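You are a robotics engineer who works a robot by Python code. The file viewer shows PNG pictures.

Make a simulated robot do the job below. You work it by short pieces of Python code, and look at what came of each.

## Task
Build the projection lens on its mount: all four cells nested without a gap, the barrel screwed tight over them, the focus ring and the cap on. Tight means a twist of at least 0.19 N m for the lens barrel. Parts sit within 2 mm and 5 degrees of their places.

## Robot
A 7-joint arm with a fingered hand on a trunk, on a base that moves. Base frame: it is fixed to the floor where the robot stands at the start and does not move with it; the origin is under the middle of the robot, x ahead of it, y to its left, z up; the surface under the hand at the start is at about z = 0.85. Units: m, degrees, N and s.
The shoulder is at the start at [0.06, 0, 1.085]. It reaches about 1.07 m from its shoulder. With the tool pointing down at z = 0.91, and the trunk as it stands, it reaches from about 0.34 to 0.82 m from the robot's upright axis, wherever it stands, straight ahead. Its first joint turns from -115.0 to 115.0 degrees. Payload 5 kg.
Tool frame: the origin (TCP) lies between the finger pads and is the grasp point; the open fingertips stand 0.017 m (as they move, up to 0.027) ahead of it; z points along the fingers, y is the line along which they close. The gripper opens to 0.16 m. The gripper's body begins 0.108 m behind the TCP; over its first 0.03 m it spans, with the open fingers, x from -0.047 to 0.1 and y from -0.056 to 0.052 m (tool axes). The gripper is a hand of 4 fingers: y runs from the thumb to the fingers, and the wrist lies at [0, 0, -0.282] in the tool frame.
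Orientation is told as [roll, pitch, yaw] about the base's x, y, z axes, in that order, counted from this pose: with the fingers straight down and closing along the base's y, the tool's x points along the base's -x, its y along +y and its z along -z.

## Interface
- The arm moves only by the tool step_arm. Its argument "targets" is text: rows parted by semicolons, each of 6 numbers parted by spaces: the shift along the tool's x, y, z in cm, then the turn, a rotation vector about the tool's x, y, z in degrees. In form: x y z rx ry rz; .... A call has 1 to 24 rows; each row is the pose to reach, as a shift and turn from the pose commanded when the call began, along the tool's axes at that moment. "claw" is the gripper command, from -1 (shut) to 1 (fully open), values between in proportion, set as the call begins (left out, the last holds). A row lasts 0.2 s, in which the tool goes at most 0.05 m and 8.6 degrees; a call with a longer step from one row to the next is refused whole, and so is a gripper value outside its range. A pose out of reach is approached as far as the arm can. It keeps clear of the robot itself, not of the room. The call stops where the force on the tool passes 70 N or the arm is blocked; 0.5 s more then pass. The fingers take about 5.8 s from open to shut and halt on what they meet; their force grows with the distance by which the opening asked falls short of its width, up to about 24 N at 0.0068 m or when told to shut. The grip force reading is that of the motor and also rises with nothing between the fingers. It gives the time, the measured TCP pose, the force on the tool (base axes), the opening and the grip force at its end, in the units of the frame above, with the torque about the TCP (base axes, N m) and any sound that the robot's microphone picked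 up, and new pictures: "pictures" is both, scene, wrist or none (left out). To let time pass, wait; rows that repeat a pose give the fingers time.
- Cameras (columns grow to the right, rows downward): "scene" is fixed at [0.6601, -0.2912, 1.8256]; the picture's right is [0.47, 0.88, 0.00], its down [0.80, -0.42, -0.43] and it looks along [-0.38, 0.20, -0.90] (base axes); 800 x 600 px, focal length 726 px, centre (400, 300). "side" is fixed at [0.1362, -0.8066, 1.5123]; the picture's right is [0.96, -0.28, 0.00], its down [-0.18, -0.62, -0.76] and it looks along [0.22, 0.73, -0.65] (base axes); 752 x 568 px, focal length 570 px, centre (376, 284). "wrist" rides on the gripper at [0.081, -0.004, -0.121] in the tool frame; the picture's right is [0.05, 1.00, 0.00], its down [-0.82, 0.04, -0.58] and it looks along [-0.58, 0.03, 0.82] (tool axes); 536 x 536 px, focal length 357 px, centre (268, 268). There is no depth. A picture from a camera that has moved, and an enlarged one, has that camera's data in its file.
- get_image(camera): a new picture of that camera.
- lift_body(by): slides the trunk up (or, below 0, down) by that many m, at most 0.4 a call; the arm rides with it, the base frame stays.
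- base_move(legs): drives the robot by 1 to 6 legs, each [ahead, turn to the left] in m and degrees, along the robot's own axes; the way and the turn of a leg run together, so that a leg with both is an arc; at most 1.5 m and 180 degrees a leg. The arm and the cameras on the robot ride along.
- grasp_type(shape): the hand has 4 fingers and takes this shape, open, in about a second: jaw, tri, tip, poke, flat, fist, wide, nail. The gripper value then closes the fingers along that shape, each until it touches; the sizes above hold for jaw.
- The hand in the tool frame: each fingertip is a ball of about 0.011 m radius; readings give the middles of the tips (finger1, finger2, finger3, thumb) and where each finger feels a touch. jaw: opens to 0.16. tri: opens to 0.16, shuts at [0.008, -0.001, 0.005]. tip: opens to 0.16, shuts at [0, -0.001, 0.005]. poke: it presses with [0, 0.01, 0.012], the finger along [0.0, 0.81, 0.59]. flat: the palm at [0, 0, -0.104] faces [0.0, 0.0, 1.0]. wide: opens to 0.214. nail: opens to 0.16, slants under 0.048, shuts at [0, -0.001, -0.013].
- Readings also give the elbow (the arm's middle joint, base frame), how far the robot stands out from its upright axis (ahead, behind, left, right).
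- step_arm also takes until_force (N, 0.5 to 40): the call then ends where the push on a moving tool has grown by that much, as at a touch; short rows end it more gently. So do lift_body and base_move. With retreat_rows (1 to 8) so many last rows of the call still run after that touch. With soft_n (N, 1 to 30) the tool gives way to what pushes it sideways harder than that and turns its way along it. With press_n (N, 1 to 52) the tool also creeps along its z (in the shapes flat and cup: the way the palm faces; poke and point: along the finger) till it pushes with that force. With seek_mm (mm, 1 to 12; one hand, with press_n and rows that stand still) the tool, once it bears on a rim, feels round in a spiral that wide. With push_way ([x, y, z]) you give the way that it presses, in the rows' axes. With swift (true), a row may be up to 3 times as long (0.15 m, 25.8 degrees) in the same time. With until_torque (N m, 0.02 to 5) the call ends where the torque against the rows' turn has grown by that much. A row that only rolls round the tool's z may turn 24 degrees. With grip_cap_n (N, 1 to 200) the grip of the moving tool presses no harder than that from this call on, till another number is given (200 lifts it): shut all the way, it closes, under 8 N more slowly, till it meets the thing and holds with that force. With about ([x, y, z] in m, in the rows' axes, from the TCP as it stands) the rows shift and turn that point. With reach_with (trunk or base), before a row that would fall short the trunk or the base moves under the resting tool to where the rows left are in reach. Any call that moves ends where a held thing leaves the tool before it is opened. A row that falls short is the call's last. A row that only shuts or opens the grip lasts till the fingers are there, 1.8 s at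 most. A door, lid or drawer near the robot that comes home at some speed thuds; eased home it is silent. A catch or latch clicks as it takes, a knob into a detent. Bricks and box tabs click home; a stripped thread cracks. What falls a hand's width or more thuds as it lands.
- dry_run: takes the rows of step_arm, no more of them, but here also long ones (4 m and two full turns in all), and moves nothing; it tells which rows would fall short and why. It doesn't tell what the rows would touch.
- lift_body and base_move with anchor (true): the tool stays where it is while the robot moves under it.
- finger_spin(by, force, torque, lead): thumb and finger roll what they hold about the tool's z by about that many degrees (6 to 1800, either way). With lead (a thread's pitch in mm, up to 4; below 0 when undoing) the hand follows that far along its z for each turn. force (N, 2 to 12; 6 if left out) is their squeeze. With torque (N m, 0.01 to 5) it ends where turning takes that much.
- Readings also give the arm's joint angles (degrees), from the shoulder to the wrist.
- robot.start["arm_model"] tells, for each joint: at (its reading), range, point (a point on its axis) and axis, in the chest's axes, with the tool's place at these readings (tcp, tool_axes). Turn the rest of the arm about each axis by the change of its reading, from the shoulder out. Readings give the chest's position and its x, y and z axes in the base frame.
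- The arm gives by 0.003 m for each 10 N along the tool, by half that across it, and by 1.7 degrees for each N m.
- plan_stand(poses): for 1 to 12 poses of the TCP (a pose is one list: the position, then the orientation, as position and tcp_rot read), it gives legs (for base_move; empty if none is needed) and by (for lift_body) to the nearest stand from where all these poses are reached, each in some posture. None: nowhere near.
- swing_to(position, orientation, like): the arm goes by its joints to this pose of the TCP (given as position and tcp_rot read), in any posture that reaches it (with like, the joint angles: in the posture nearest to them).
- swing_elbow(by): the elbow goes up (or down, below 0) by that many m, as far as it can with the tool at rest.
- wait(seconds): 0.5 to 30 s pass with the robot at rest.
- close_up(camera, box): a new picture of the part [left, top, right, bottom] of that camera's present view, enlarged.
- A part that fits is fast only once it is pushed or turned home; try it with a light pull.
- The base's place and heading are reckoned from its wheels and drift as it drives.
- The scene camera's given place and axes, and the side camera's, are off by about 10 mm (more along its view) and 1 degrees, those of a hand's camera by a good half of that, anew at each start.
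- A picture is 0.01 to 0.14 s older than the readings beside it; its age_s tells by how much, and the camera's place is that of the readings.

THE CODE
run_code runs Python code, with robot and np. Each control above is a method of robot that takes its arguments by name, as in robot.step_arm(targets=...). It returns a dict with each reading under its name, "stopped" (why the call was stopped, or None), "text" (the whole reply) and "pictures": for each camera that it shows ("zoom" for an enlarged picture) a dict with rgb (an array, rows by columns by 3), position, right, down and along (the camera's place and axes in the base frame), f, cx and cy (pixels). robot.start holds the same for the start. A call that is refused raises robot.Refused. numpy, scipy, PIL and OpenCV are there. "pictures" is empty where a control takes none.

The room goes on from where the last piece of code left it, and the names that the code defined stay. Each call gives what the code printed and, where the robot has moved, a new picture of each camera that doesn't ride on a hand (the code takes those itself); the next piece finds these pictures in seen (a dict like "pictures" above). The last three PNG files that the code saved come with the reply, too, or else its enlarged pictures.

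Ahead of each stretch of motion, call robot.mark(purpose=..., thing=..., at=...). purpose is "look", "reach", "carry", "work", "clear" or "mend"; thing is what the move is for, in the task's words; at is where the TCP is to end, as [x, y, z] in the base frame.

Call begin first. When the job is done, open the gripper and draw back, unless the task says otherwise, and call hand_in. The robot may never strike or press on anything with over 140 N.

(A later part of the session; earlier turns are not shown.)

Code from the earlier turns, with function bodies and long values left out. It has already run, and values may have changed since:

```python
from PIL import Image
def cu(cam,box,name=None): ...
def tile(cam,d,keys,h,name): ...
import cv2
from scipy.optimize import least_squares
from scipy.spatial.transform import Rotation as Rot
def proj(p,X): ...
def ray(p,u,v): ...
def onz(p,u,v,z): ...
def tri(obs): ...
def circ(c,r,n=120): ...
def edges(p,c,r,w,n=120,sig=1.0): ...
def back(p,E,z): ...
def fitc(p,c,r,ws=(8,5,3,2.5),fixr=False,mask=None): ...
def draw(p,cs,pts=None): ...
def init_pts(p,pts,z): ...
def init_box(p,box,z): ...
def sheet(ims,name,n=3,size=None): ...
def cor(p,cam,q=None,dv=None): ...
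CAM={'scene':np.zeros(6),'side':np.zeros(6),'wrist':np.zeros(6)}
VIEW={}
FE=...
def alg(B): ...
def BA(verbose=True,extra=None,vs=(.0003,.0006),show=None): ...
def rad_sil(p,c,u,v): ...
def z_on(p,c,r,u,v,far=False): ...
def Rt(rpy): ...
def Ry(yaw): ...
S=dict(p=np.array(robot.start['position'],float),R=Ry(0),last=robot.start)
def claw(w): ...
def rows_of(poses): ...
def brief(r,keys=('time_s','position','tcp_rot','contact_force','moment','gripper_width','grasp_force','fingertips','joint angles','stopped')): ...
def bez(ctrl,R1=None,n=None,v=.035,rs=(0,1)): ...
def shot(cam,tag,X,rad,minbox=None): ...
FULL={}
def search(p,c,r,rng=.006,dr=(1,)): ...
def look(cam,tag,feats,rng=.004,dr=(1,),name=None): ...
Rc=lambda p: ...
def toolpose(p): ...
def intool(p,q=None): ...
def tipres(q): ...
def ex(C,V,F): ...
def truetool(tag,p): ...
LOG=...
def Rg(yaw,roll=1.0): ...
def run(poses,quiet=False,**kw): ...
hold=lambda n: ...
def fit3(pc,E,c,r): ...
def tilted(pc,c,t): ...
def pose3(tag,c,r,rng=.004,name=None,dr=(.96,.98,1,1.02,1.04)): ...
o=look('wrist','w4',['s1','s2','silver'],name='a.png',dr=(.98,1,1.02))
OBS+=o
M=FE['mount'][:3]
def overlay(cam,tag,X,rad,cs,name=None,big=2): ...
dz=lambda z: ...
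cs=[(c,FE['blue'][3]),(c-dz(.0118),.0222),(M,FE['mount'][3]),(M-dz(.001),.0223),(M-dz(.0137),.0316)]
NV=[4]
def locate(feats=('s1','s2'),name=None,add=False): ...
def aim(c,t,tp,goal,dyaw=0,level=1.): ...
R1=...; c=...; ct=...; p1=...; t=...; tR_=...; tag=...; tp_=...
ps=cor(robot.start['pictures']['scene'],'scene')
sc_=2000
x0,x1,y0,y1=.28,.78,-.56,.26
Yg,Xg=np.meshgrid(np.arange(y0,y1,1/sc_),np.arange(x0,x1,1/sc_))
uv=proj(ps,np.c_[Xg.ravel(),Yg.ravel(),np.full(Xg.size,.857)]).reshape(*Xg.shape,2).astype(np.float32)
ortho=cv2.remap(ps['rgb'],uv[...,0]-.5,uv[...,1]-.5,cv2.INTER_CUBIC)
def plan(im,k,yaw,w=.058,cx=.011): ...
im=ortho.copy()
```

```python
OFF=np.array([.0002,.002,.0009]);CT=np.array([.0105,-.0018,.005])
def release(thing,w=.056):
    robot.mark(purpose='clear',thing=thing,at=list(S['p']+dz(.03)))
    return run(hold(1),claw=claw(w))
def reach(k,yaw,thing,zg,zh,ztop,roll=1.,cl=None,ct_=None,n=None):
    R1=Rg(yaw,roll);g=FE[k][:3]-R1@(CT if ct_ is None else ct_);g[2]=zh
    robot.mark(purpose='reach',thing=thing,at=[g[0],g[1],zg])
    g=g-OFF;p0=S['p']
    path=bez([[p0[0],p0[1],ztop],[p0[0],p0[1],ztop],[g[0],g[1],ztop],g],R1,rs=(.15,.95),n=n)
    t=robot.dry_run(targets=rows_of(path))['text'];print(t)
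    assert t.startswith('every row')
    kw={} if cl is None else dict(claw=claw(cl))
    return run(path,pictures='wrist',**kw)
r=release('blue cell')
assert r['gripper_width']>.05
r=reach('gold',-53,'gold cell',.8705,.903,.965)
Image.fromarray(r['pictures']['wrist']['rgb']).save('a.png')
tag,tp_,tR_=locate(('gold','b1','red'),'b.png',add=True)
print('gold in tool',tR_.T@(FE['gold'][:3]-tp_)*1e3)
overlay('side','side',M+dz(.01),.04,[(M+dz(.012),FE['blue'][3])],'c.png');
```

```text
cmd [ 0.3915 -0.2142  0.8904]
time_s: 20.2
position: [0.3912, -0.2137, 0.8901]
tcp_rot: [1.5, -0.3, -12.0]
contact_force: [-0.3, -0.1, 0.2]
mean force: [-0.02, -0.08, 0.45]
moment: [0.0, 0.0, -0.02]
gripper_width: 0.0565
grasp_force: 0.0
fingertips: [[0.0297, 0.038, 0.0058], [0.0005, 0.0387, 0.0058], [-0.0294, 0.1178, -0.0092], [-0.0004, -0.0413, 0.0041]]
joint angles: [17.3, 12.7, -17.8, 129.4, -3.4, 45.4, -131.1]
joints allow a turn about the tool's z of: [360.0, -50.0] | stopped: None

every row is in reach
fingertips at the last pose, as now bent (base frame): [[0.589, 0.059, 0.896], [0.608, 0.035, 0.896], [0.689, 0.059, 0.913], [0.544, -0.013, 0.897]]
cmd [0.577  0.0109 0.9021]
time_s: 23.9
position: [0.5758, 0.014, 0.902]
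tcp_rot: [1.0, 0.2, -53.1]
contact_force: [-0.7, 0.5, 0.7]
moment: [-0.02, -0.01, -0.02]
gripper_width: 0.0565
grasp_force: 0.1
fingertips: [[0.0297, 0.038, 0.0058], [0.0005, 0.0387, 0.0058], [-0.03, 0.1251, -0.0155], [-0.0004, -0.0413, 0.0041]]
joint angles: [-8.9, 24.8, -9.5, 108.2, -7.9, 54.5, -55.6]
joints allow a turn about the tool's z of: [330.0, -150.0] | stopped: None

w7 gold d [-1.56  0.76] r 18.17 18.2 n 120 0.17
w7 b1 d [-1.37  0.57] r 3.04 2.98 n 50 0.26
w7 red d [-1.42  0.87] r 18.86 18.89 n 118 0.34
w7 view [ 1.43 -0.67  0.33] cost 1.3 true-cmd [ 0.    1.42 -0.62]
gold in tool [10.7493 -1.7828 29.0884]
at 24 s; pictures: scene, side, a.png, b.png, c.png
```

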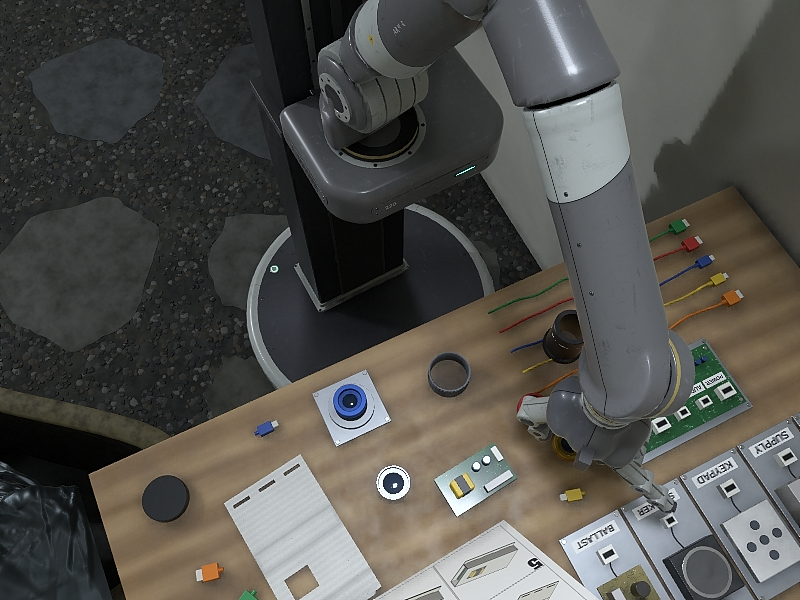

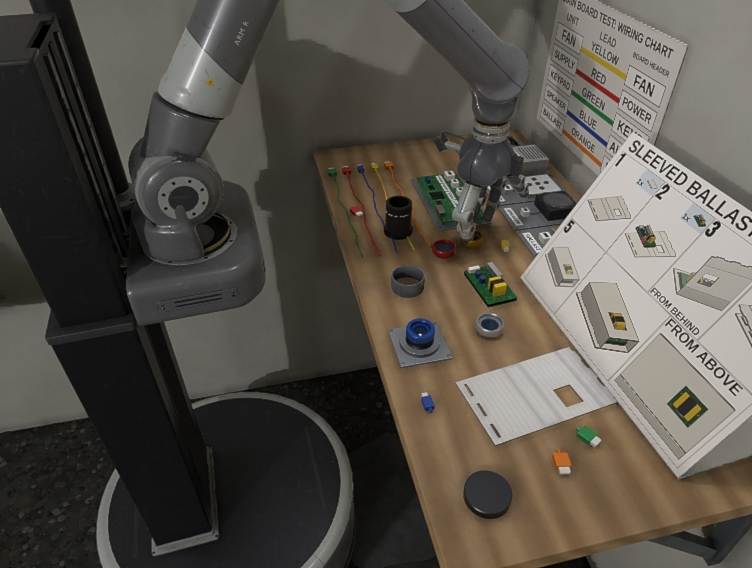

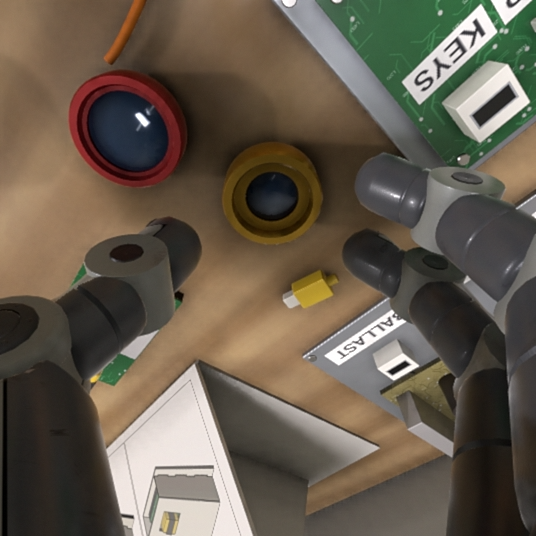

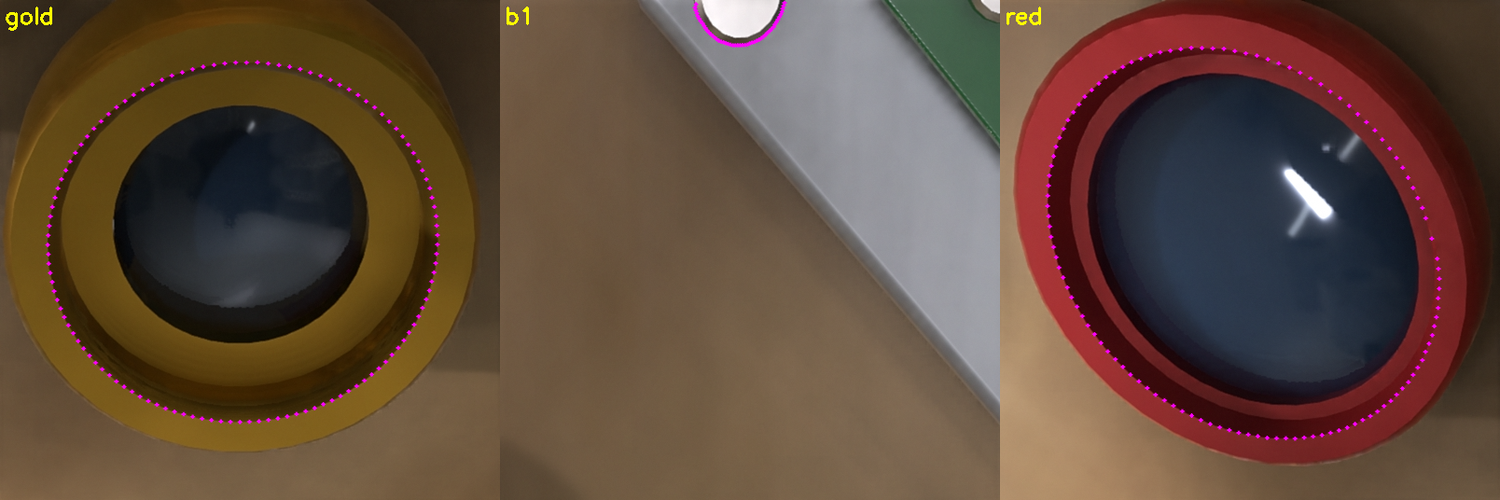

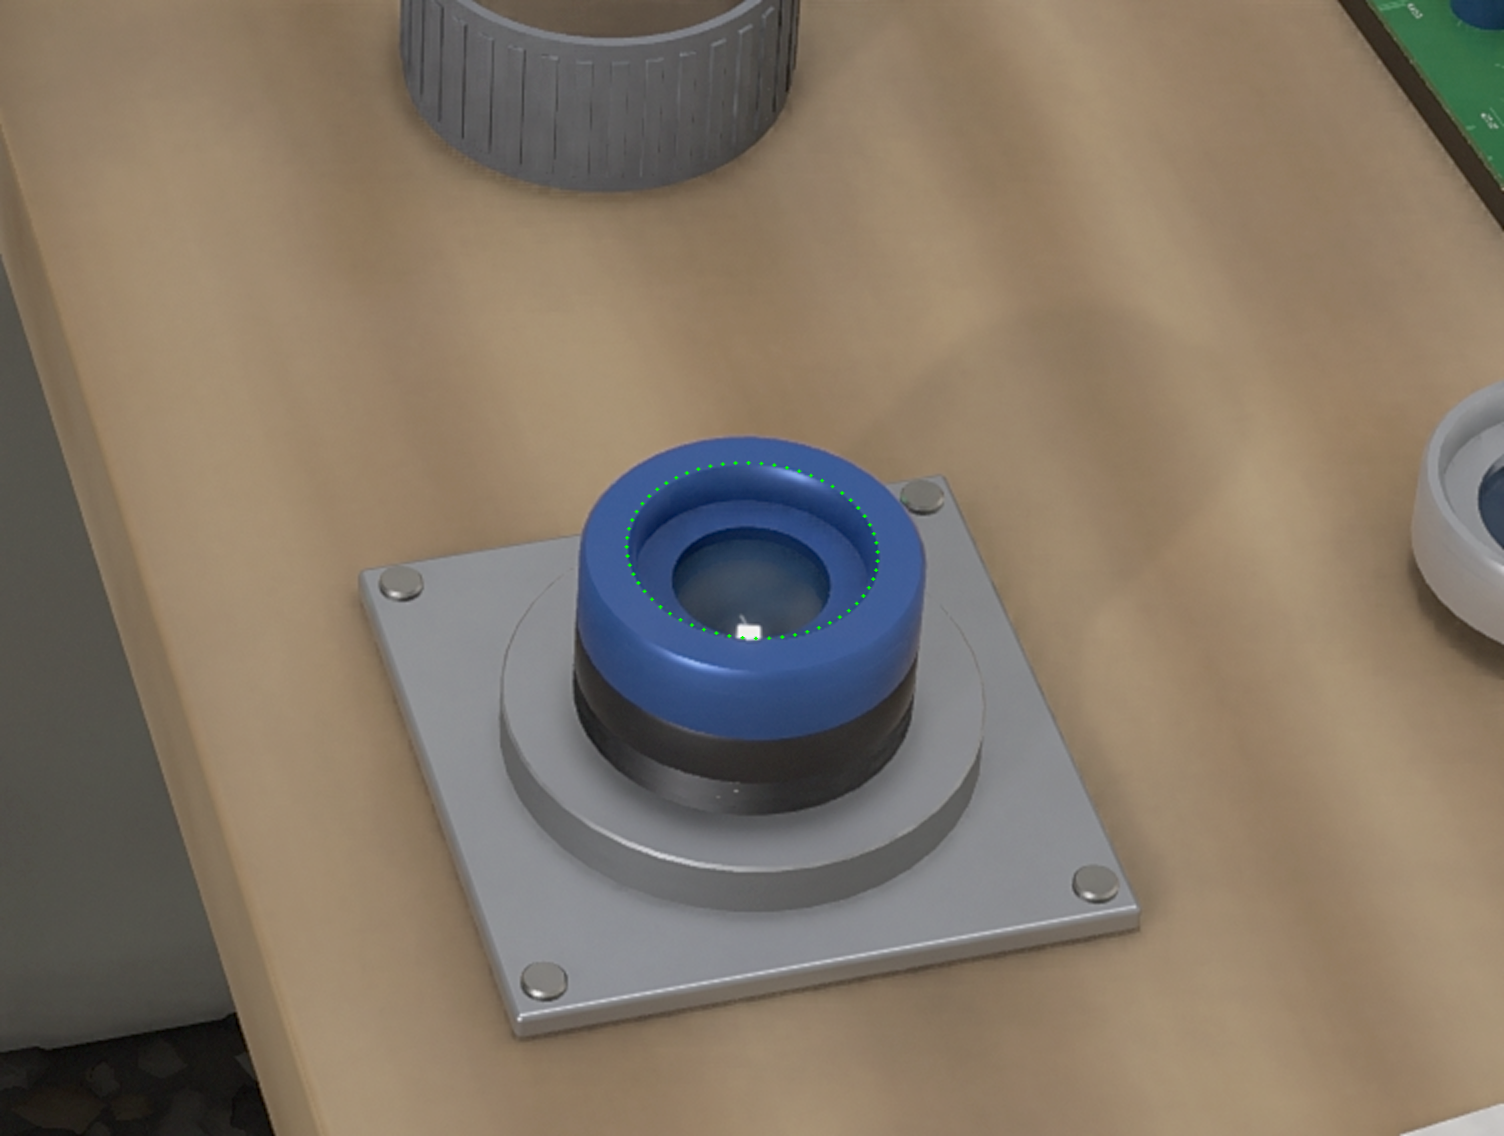

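```python
def down_grip(k,zg,tp,tR,ct_=CT,cap=10,rr=None):
    g=FE[k][:3]-tR@ct_;g[2]=zg
    p1=S['p']+g-tp;p0=S['p']
    n=int(np.ceil((p0[2]-p1[2])/.005))
    r=run([(np.r_[p0[:2]+(p1-p0)[:2]*min(1,i/2),p0[2]+(p1[2]-p0[2])*i/n],S['R']) for i in range(1,n+1)],until_force=2.5)
    if r['stopped'] and r['position'][2]-p1[2]>.003: raise RuntimeError('early touch')
    return run(hold(2),claw=-1,grip_cap_n=cap,pictures='wrist')
r=down_grip('gold',.8712,tp_,tR_)
Image.fromarray(r['pictures']['wrist']['rgb']).save('a.png')
tag,tp_,tR_=locate(('red','b1'))
c,t,ct=pose3(tag,FE['gold'][:3],FE['gold'][3],name='b.png')
```

```text
cmd [0.5772 0.0114 0.8718]
time_s: 25.7
position: [0.5789, 0.0128, 0.8703]
tcp_rot: [1.0, 0.1, -53.1]
contact_force: [0.5, 0.8, -0.3]
moment: [0.03, 0.05, 0.02]
gripper_width: 0.0565
grasp_force: 0.0
fingertips: [[0.0297, 0.038, 0.0058], [0.0005, 0.0387, 0.0058], [-0.03, 0.1251, -0.0155], [-0.0004, -0.0413, 0.0041]]
joint angles: [-8.2, 27.9, -8.9, 108.7, -6.0, 50.2, -55.0]
joints allow a turn about the tool's z of: [330.0, -150.0] | stopped: None

cmd [0.5772 0.0114 0.8718]
time_s: 27.8
position: [0.5786, 0.0128, 0.8703]
tcp_rot: [1.0, 0.1, -53.1]
contact_force: [0.4, -0.8, 0.4]
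mean force: [-0.08, -0.02, 0.1]
moment: [0.0, 0.01, 0.01]
gripper_width: 0.0353
grasp_force: 7.5
fingertips: [[0.03, 0.0243, 0.0069], [-0.0004, 0.0274, 0.0062], [-0.0305, 0.1069, -0.002], [-0.0004, -0.0319, 0.0038]]
touch: [[0.0258, 0.0174, 0.0065], [0.0039, 0.02, 0.0071], -, [0.0029, -0.0211, 0.0035]]
joint angles: [-8.2, 27.9, -8.9, 108.7, -5.9, 50.2, -54.9]
joints allow a turn about the tool's z of: [330.0, -150.0] | stopped: None

w8 red d [-1.89  0.12] r 19.02 18.89 n 120 0.3
w8 view [ 1.79 -0.4  -0.54] cost 1.7 true-cmd [ 2.08  0.41 -0.46]
w8 centre [569.88  20.95 872.85] tilt(deg, toward x,y) [0.47 0.52] in tool [12.93 -1.96 -1.47] n 200 rms 0.042
at 28 s; pictures: scene, side, a.png, b.png
```

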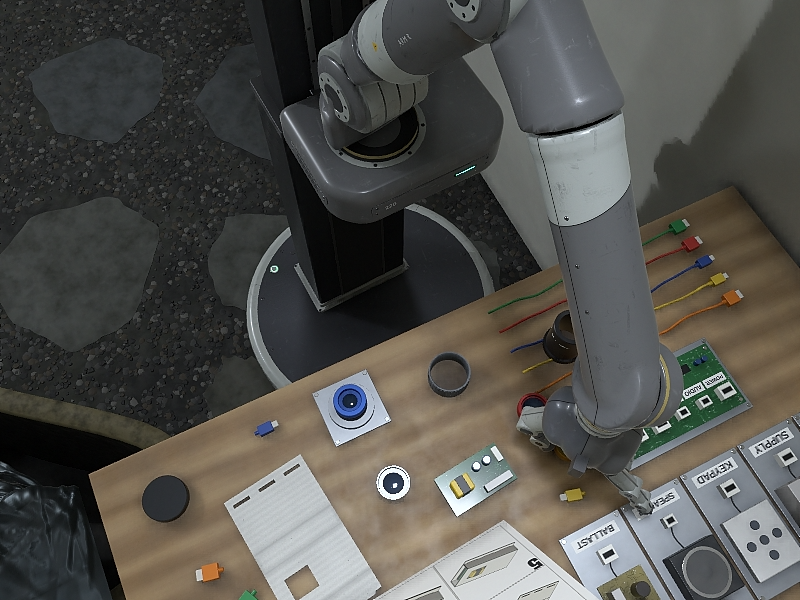

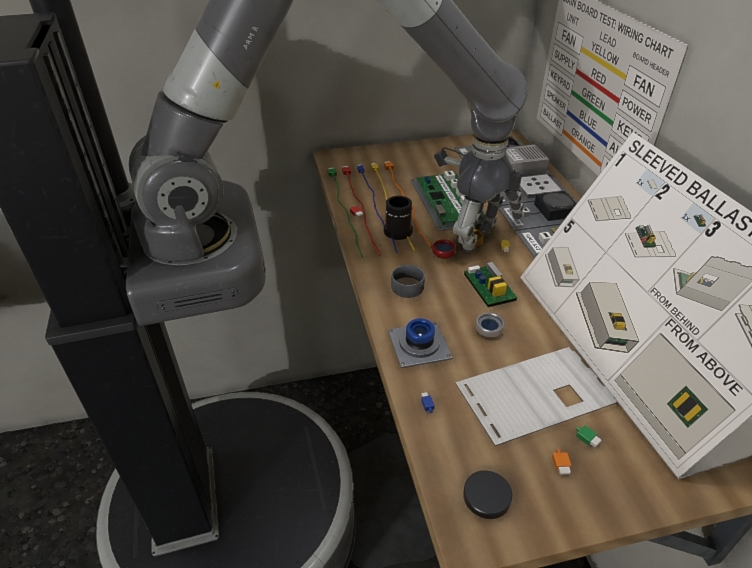

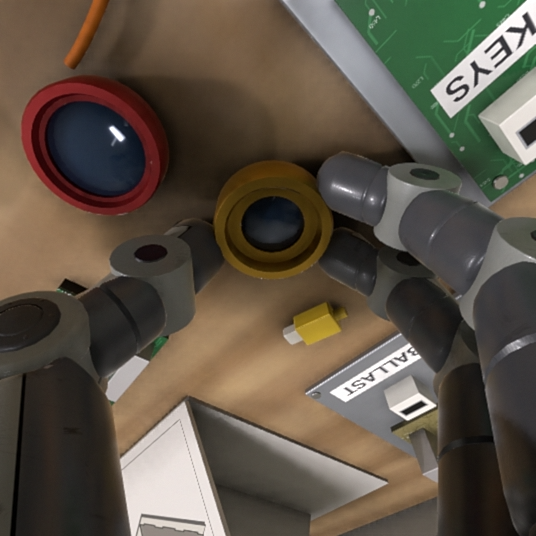

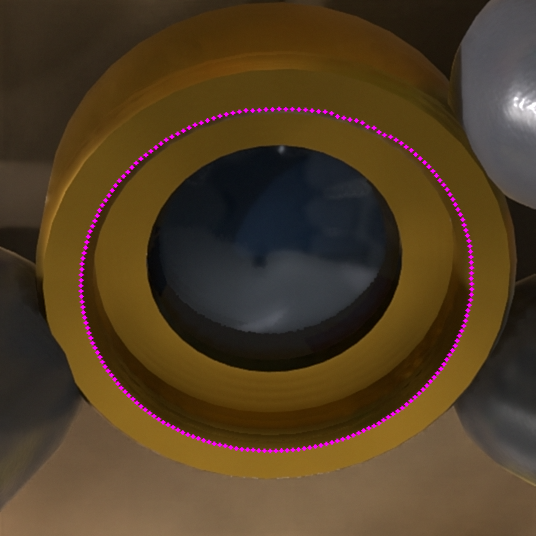

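```python
ZT=.8533
H={k:FE[k][2]-ZT for k in ('blue','gold','silver','red','barrel','ring','cap')};print(H)
def carry(thing,goal,ct,R1,ztop,zend,n=None,tail=.05):
    g=goal-R1@ct
    robot.mark(purpose='carry',thing=thing,at=[g[0],g[1],g[2]+zend])
    g=g-OFF;p0=S['p']
    path=bez([[p0[0],p0[1],ztop-.02],[p0[0],p0[1],ztop],[g[0],g[1],ztop],g+dz(tail),g],R1,rs=(.15,.85),n=n)
    t=robot.dry_run(targets=rows_of(path))['text'];assert t.startswith('every row'),t
    return run(path,pictures='wrist')
def seat(k,top,feats):
    global tag,tp_,tR_,c,t,ct
    tag,tp_,tR_=locate(feats,'a.png')
    c,t,ct=pose3(tag,tp_+tR_@ct,FE[k][3]);print('offset',(c-top)*1e3)
    assert np.linalg.norm((c-top)[:2])<.004 and np.degrees(np.hypot(*t))<4
    p1,R1=aim(c,t,tp_,top+dz(H[k]+.002),0,.8)
    r=run([(p1-dz(z/1000),R1) for z in (0,1.5,3,4.5,5.5,6.5,7.5,8.5,9.5,10.5)],until_force=3.0)
    tag,tp_,tR_=locate(feats)
    c,t,ct=pose3(tag,tp_+tR_@ct,FE[k][3]);print('offset',(c-top)*1e3,'flush would be',(H[k]-.0043)*1e3)
    overlay('side','side',top,.04,[],'b.png');overlay('wrist',tag,top,.045,[],'c.png')
top=M+dz(.012)
r=carry('gold cell',top+dz(H['gold']+.008),ct,Rg(0),.975,-.012)
seat('gold',top,('s1','s2','silver'))
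```

```text
{'blue': np.float64(0.01626702699376492), 'gold': np.float64(0.019091575661155047), 'silver': np.float64(0.01710547797140527), 'red': np.float64(0.016168140697382816), 'barrel': np.float64(0.06862473503699518), 'ring': np.float64(0.027692445486621753), 'cap': np.float64(0.012605759747522538)}
cmd [ 0.3919 -0.2124  0.9152]
time_s: 31.4
position: [0.3921, -0.2114, 0.9154]
tcp_rot: [0.9, 0.0, 0.0]
contact_force: [0.0, 0.2, -1.2]
moment: [-0.03, 0.0, -0.01]
gripper_width: 0.0328
grasp_force: 9.9
fingertips: [[0.03, 0.0243, 0.0069], [-0.0004, 0.0274, 0.0062], [-0.0298, 0.0954, 0.0046], [-0.0001, -0.031, 0.0037]]
touch: [[0.0263, 0.0176, 0.0062], [0.0036, 0.0196, 0.0073], -, [0.0037, -0.0207, 0.0052]]
joint angles: [19.3, 9.6, -14.5, 128.4, -8.5, 49.9, -140.1]
joints allow a turn about the tool's z of: [360.0, -30.0] | stopped: None

w9 s1 d [ 0.15 -1.72] r 3.0 3.07 n 118 0.33
w9 s2 d [ 0.36 -2.15] r 2.92 2.97 n 108 0.67
w9 silver d [-0.25 -2.03] r 20.15 20.2 n 107 0.25
w9 view [-0.33  1.92  0.52] cost 2.3 true-cmd [-0.16  2.61  0.04]
w9 centre [ 378.71 -211.54  916.03] tilt(deg, toward x,y) [0.36 1.02] in tool [12.99 -1.73 -0.75] n 200 rms 0.028
offset [-0.423   0.8424 25.5311]
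(z resynced)
cmd [ 0.3923 -0.2132  0.9038]
time_s: 33.6
position: [0.3912, -0.213, 0.9038]
tcp_rot: [1.6, -0.4, 0.0]
contact_force: [-0.7, -0.3, 1.3]
moment: [0.03, -0.01, -0.01]
gripper_width: 0.0326
grasp_force: 10.1
fingertips: [[0.03, 0.0243, 0.0069], [-0.0004, 0.0274, 0.0062], [-0.0298, 0.0954, 0.0046], [-0.0001, -0.031, 0.0037]]
touch: [[0.0255, 0.0163, 0.007], [0.0041, 0.0205, 0.0071], -, [0.0027, -0.0214, 0.0046]]
joint angles: [20.4, 10.9, -14.3, 128.7, -6.2, 48.3, -142.0]
joints allow a turn about the tool's z of: [360.0, -30.0]
stopped in row 8: the force on the tool changed by as much as was asked; the commanded pose now lies on the row's line, as far along as the tool got | stopped: stopped in row 8: the force on the tool changed by as much as was asked; the commanded pose now lies on the row's line, as far along as the tool got

w10 s1 d [-1.11 -0.53] r 3.02 3.07 n 116 0.4
w10 s2 d [-0.92 -0.67] r 2.94 2.97 n 115 0.78
w10 silver d [-0.73 -0.66] r 20.24 20.2 n 107 0.36
w10 view [ 1.    0.63 -0.19] cost 1.1 true-cmd [-0.43  2.25  1.07]
w10 centre [ 378.84 -212.78  905.74] tilt(deg, toward x,y) [-0.08 -0.01] in tool [13.01 -1.77 -1.  ] n 200 rms 0.032
offset [-0.2969 -0.4035 15.242 ] flush would be 14.791575661155047
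at 34 s; pictures: scene, side, a.png, b.png, c.png
```

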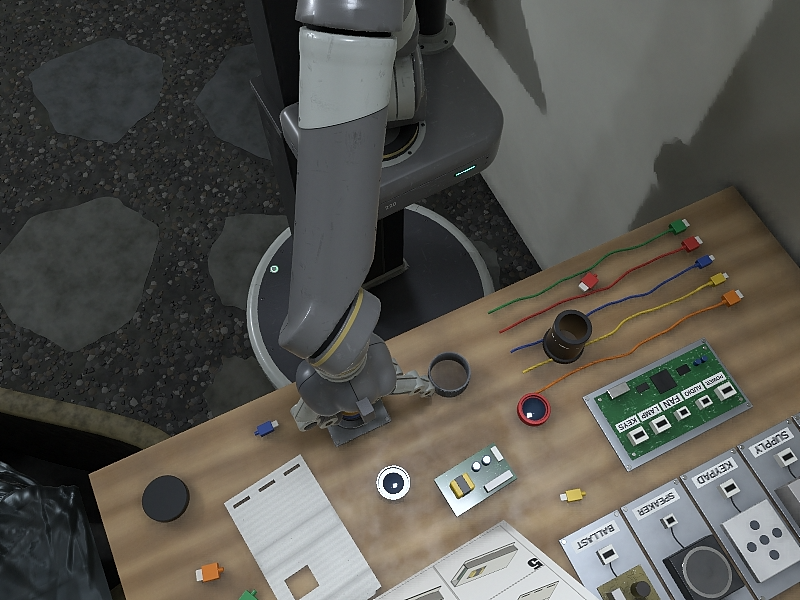

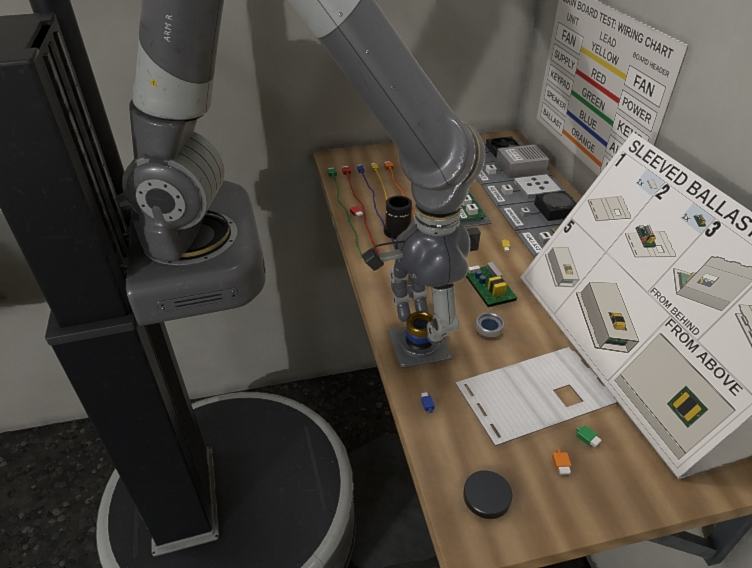

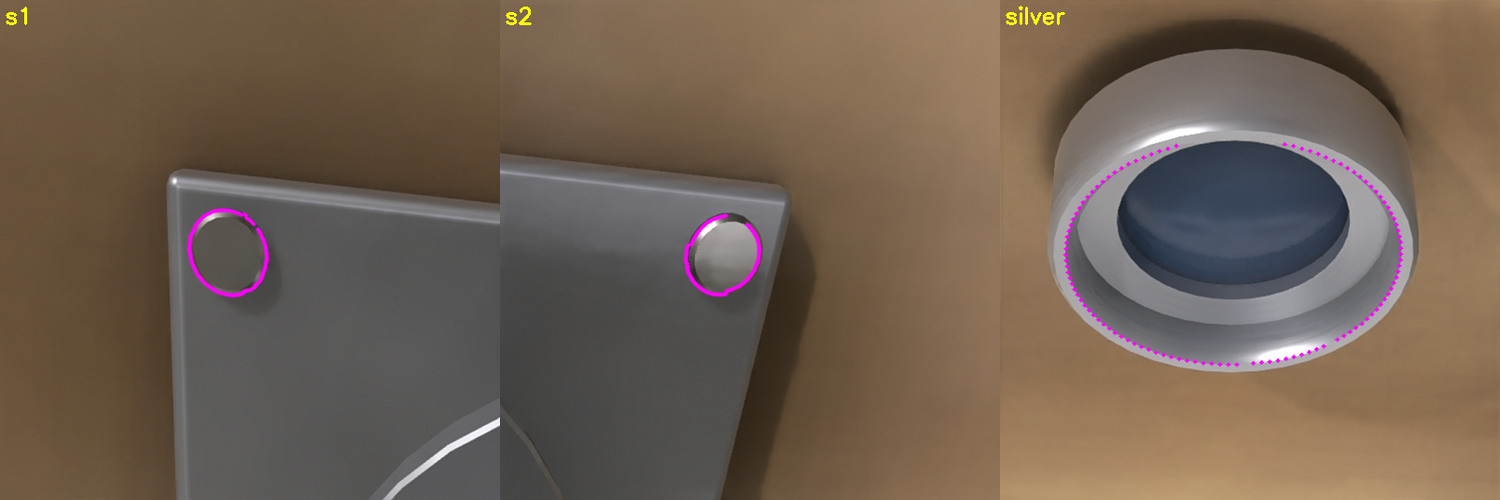

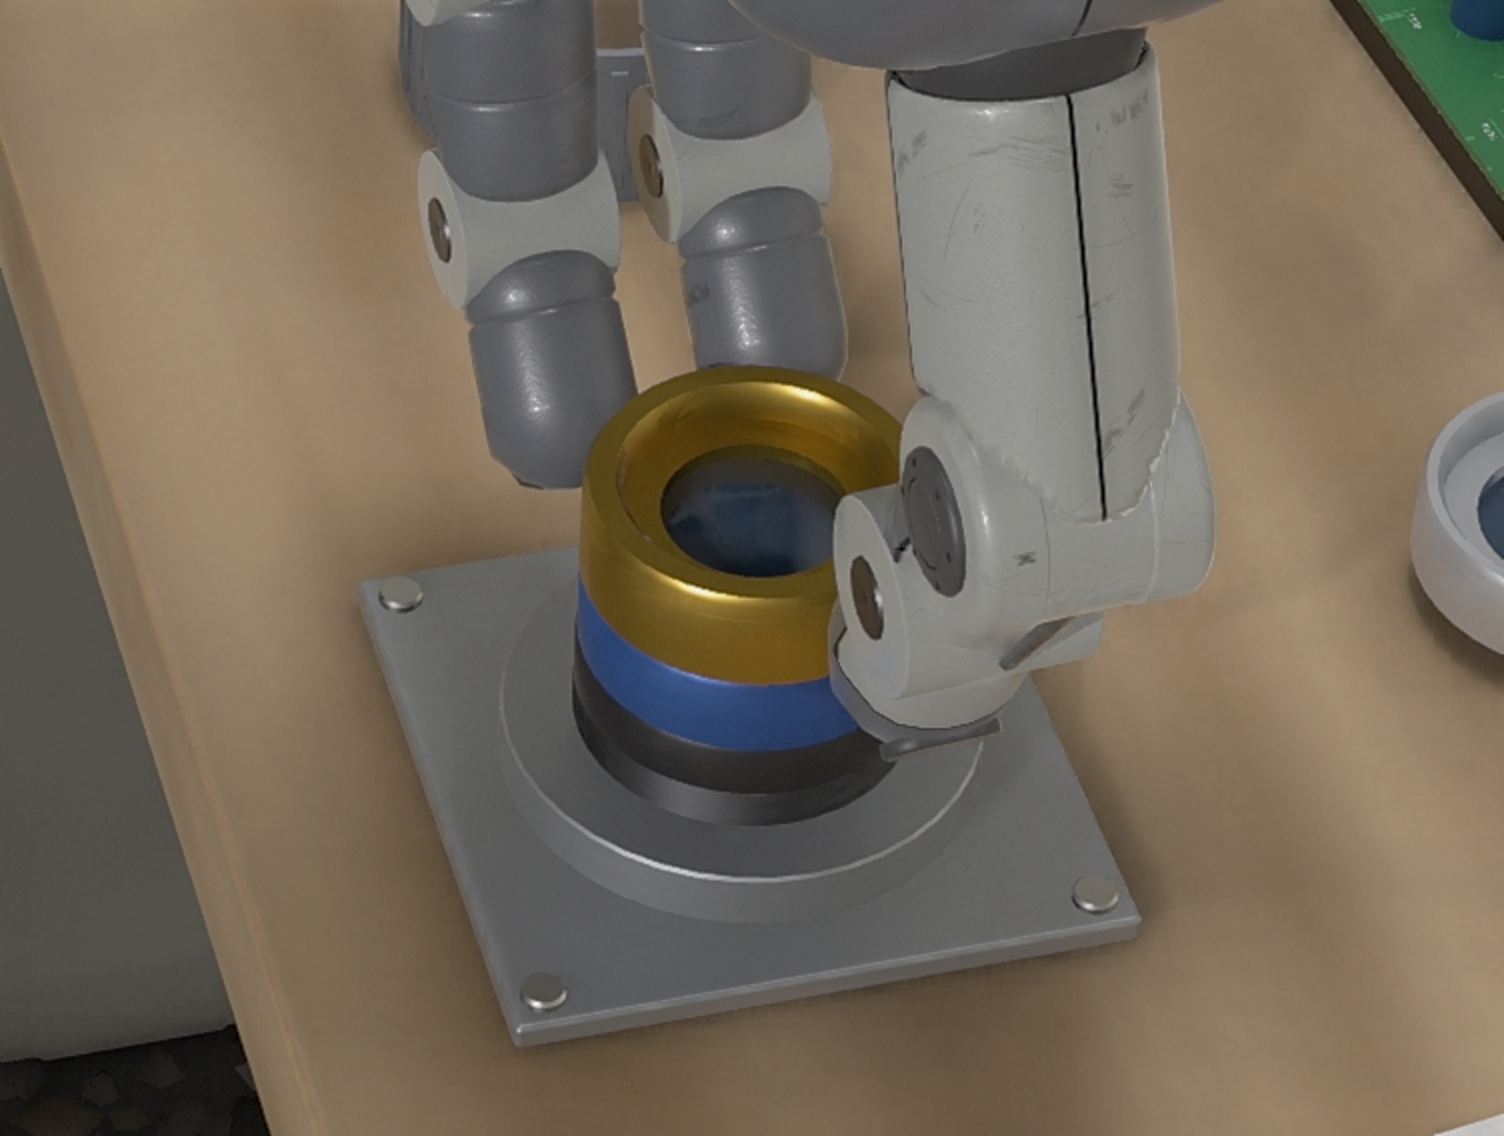

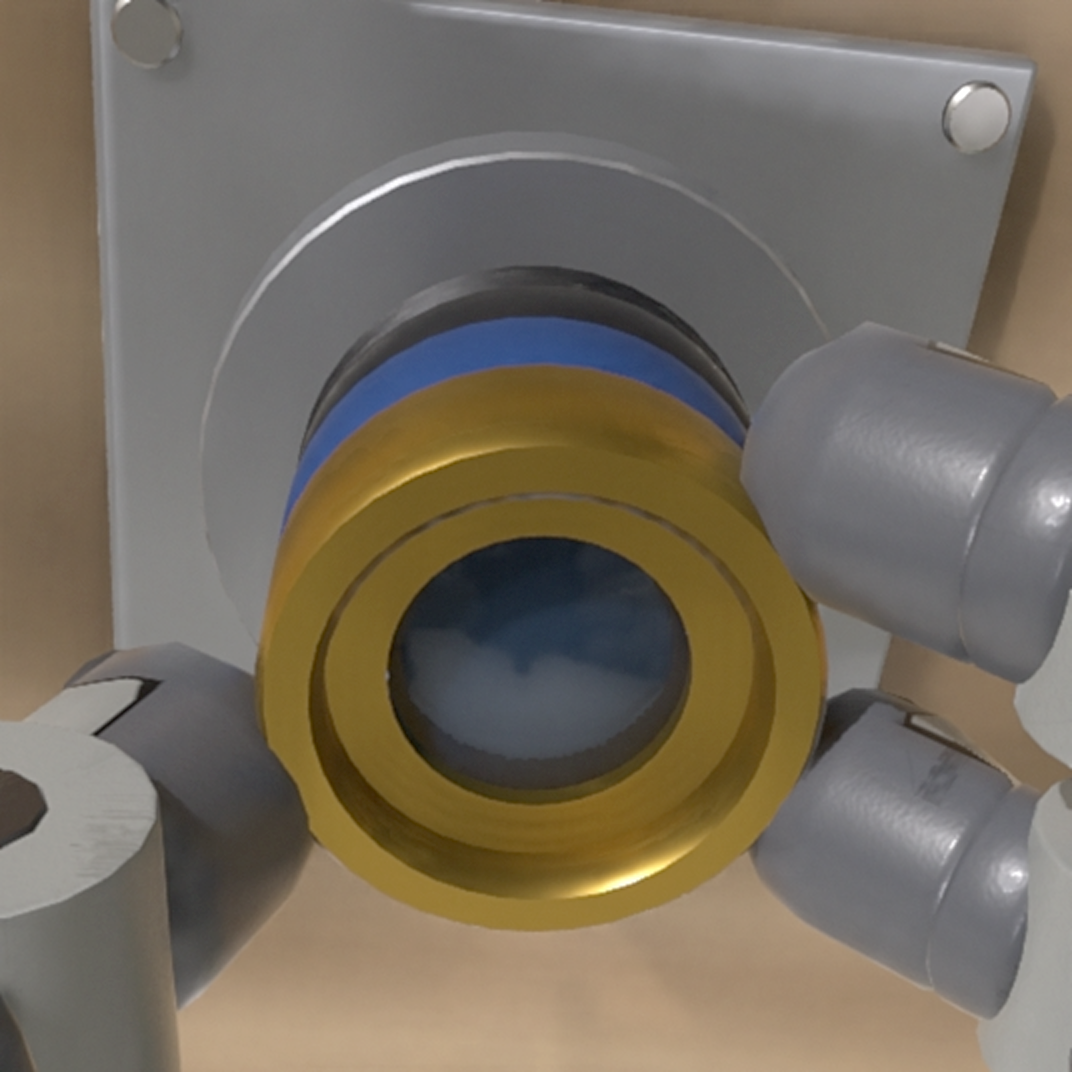

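```python
r=release('gold cell')
assert r['gripper_width']>.05
r=reach('silver',25,'silver cell',.8695,.897,.955)
tag,tp_,tR_=locate(('silver','s3','s4'),'b.png',add=True)
v=tR_.T@(FE['silver'][:3]-tp_)*1e3;print('silver in tool',v)
FE['st']=np.r_[M+dz(.027),FE['gold'][3]]
oa=look('scene','scene',['st'],rng=.002)+look('side','side',['st'],rng=.002)
assert abs(v[0]-10.5)<3 and abs(v[1]+2)<3
r=down_grip('silver',.8703,tp_,tR_)
Image.fromarray(r['pictures']['wrist']['rgb']).save('a.png')
tag,tp_,tR_=locate(('s3','s4'))
c,t,ct=pose3(tag,FE['silver'][:3],FE['silver'][3],name='c.png')
```

```text
cmd [ 0.3923 -0.2132  0.9038]
time_s: 35.0
position: [0.3912, -0.213, 0.9035]
tcp_rot: [1.6, -0.4, 0.0]
contact_force: [-1.1, 0.4, 0.6]
mean force: [0.07, -0.01, 0.51]
moment: [0.0, 0.01, 0.02]
gripper_width: 0.055
grasp_force: 0.1
fingertips: [[0.0306, 0.0377, 0.0076], [-0.0005, 0.038, 0.0058], [-0.0301, 0.1228, -0.0144], [-0.0001, -0.0411, 0.0033]]
joint angles: [20.4, 10.9, -14.3, 128.7, -6.2, 48.2, -141.9]
joints allow a turn about the tool's z of: [360.0, -30.0] | stopped: None

every row is in reach
fingertips at the last pose, as now bent (base frame): [[0.465, -0.185, 0.89], [0.492, -0.173, 0.891], [0.484, -0.083, 0.913], [0.526, -0.244, 0.892]]
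cmd [ 0.5086 -0.2085  0.8961]
time_s: 36.9
position: [0.5088, -0.2066, 0.8974]
tcp_rot: [1.0, 0.2, 25.0]
contact_force: [-0.9, -0.6, 0.2]
moment: [0.02, -0.02, 0.01]
gripper_width: 0.0554
grasp_force: 0.1
fingertips: [[0.0306, 0.0377, 0.0076], [-0.0005, 0.038, 0.0058], [-0.029, 0.1239, -0.0151], [-0.0001, -0.0411, 0.0033]]
joint angles: [18.9, 23.6, -7.2, 110.8, -9.9, 54.6, -158.2]
joints allow a turn about the tool's z of: [360.0, -50.0] | stopped: None

w11 silver d [0.59 0.71] r 20.16 20.2 n 118 0.26
w11 s3 d [1.02 0.4 ] r 2.9 2.77 n 112 0.65
w11 view [-0.81 -0.81  0.57] cost 1.3 true-cmd [0.11 2.89 0.95]
silver in tool [10.6374 -3.0414 26.6628]
scene st d [-0.15 -0.55] r 18.22 18.2 n 103 0.5
side st d [-0.11 -0.55] r 18.22 18.2 n 99 0.46
cmd [ 0.5087 -0.2094  0.8693]
time_s: 38.5
position: [0.5087, -0.2083, 0.8689]
tcp_rot: [0.9, 0.0, 25.0]
contact_force: [0.5, -0.2, -0.2]
moment: [0.02, 0.01, 0.0]
gripper_width: 0.0554
grasp_force: 0.0
fingertips: [[0.0306, 0.0377, 0.0076], [-0.0005, 0.038, 0.0058], [-0.029, 0.1239, -0.0151], [-0.0001, -0.0411, 0.0033]]
joint angles: [19.6, 26.1, -6.7, 111.8, -8.2, 50.2, -157.4]
joints allow a turn about the tool's z of: [360.0, -50.0] | stopped: None

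cmd [ 0.5087 -0.2094  0.8693]
time_s: 40.6
position: [0.5084, -0.2081, 0.8689]
tcp_rot: [0.9, 0.0, 25.0]
contact_force: [-0.4, -0.9, -0.5]
mean force: [0.17, -0.05, 0.16]
moment: [0.02, -0.01, 0.0]
gripper_width: 0.0347
grasp_force: 8.0
fingertips: [[0.0303, 0.0224, 0.0064], [-0.0003, 0.0291, 0.0057], [-0.0301, 0.1067, -0.0013], [-0.0004, -0.0313, 0.0044]]
touch: [[0.0237, 0.017, 0.0071], [0.0024, 0.0215, 0.0064], -, [0.003, -0.0219, 0.0055]]
joint angles: [19.6, 26.1, -6.6, 111.8, -8.2, 50.2, -157.4]
joints allow a turn about the tool's z of: [360.0, -50.0] | stopped: None

w12 s3 d [ 0.27 -0.93] r 2.67 2.77 n 120 0.59
w12 view [-0.18  0.67  0.39] cost 0.3 true-cmd [-0.4   2.32  1.04]
w12 centre [ 499.91 -212.56  871.04] tilt(deg, toward x,y) [0.44 0.58] in tool [ 9.93 -1.45 -0.65] n 200 rms 0.045
at 41 s; pictures: scene, side, b.png, a.png, c.png
```

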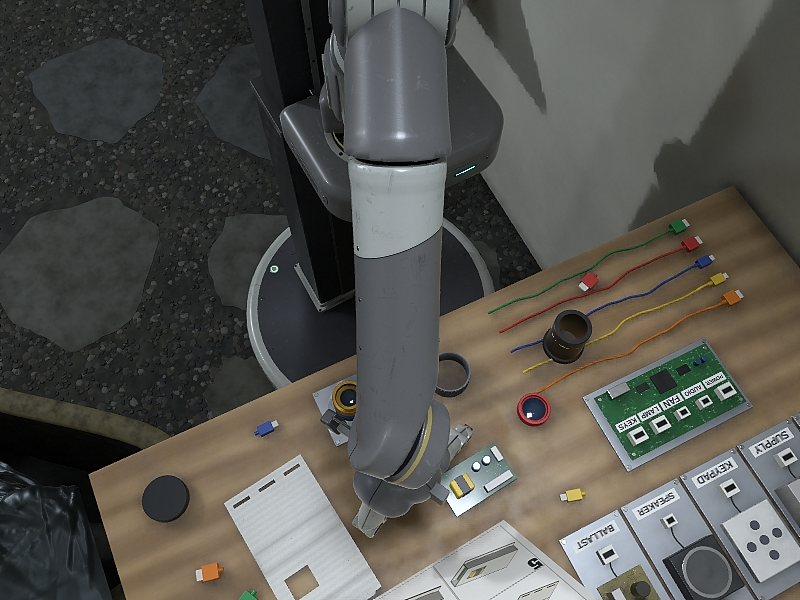

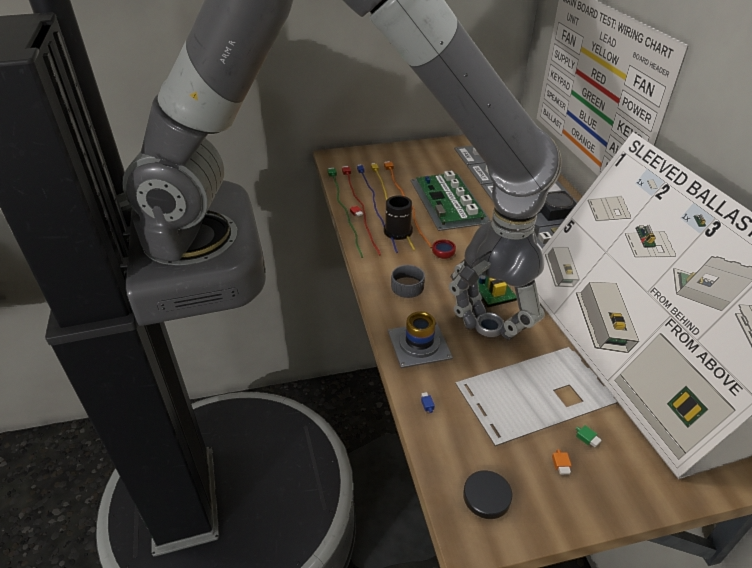

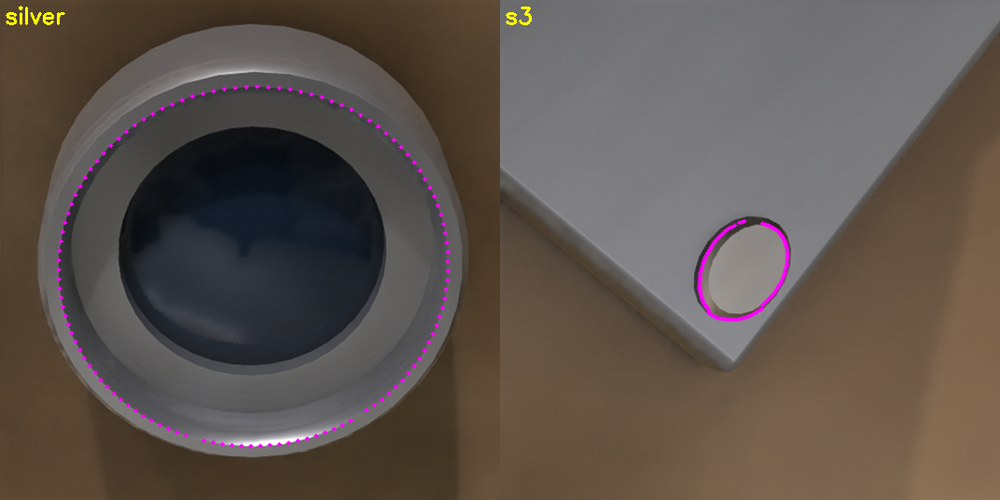

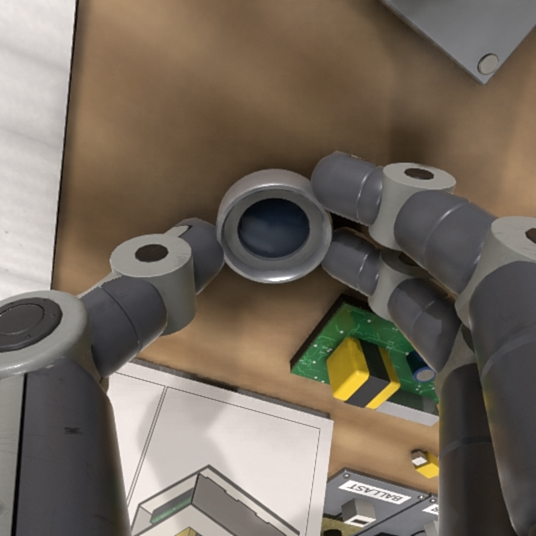

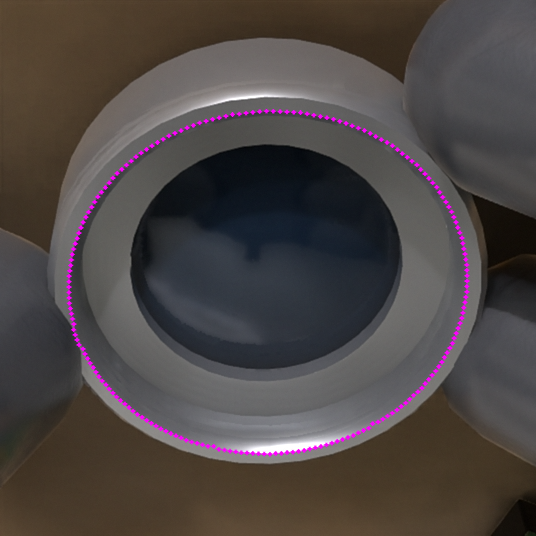

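```python
OFF=np.array([0,.0024,.0007])
top=M+[0,-.0002,.027]
r=carry('silver cell',top+dz(H['silver']+.008),ct,Rt([1.4,-.2,0]),.965,-.012,tail=.035)
seat('silver',top,('s1','s2'))
```

```text
cmd [ 0.3891 -0.2135  0.9293]
time_s: 42.8
position: [0.3882, -0.2117, 0.9306]
tcp_rot: [1.4, -0.1, 0.0]
contact_force: [-0.1, 0.1, -0.5]
moment: [0.02, 0.01, 0.03]
gripper_width: 0.0325
grasp_force: 10.1
fingertips: [[0.0303, 0.0224, 0.0064], [-0.0006, 0.0293, 0.0075], [-0.0297, 0.0946, 0.0048], [-0.0004, -0.0313, 0.0044]]
touch: [[0.0244, 0.0163, 0.0071], [0.0023, 0.0214, 0.0067], -, [0.0026, -0.021, 0.0067]]
joint angles: [21.2, 7.5, -13.2, 127.9, -9.8, 53.0, -141.2]
joints allow a turn about the tool's z of: [360.0, -30.0] | stopped: None

w13 s1 d [-0.39 -0.53] r 3.01 3.07 n 117 0.44
w13 s2 d [-0.11 -0.72] r 2.87 2.97 n 119 0.77
w13 view [0.19 0.58 0.3 ] cost 0.6 true-cmd [-0.25  3.12  2.59]
w13 centre [ 378.85 -211.5   932.08] tilt(deg, toward x,y) [-0.26  0.09] in tool [ 9.96 -1.13 -0.23] n 200 rms 0.037
offset [-0.2827  1.0763 26.5808]
(z resynced)
cmd [ 0.3893 -0.2146  0.917 ]
time_s: 44.9
position: [0.3889, -0.2127, 0.917]
tcp_rot: [1.4, -0.1, 0.0]
contact_force: [-0.4, -0.2, 1.0]
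moment: [0.05, 0.03, -0.01]
gripper_width: 0.0328
grasp_force: 9.9
fingertips: [[0.0303, 0.0224, 0.0064], [-0.0006, 0.0293, 0.0075], [-0.0297, 0.0946, 0.0048], [-0.0004, -0.0313, 0.0044]]
touch: [[0.0241, 0.0162, 0.007], [0.0023, 0.021, 0.0063], -, [0.0039, -0.021, 0.0061]]
joint angles: [21.6, 9.1, -13.1, 128.4, -8.4, 50.6, -141.3]
joints allow a turn about the tool's z of: [360.0, -30.0]
stopped in row 7: the force on the tool changed by as much as was asked; the commanded pose now lies on the row's line, as far along as the tool got | stopped: stopped in row 7: the force on the tool changed by as much as was asked; the commanded pose now lies on the row's line, as far along as the tool got

w14 s1 d [ 0.49 -2.02] r 2.99 3.07 n 111 0.33
w14 s2 d [ 0.66 -2.35] r 3.02 2.97 n 120 0.48
w14 view [-0.63  2.09  0.45] cost 2.3 true-cmd [-0.2   2.58  0.85]
w14 centre [ 379.12 -213.12  918.24] tilt(deg, toward x,y) [-0.04 -0.04] in tool [10.01 -1.12 -0.44] n 200 rms 0.039
offset [-0.008  -0.542  12.7399] flush would be 12.805477971405269
at 45 s; pictures: scene, side, a.png, b.png, c.png
```

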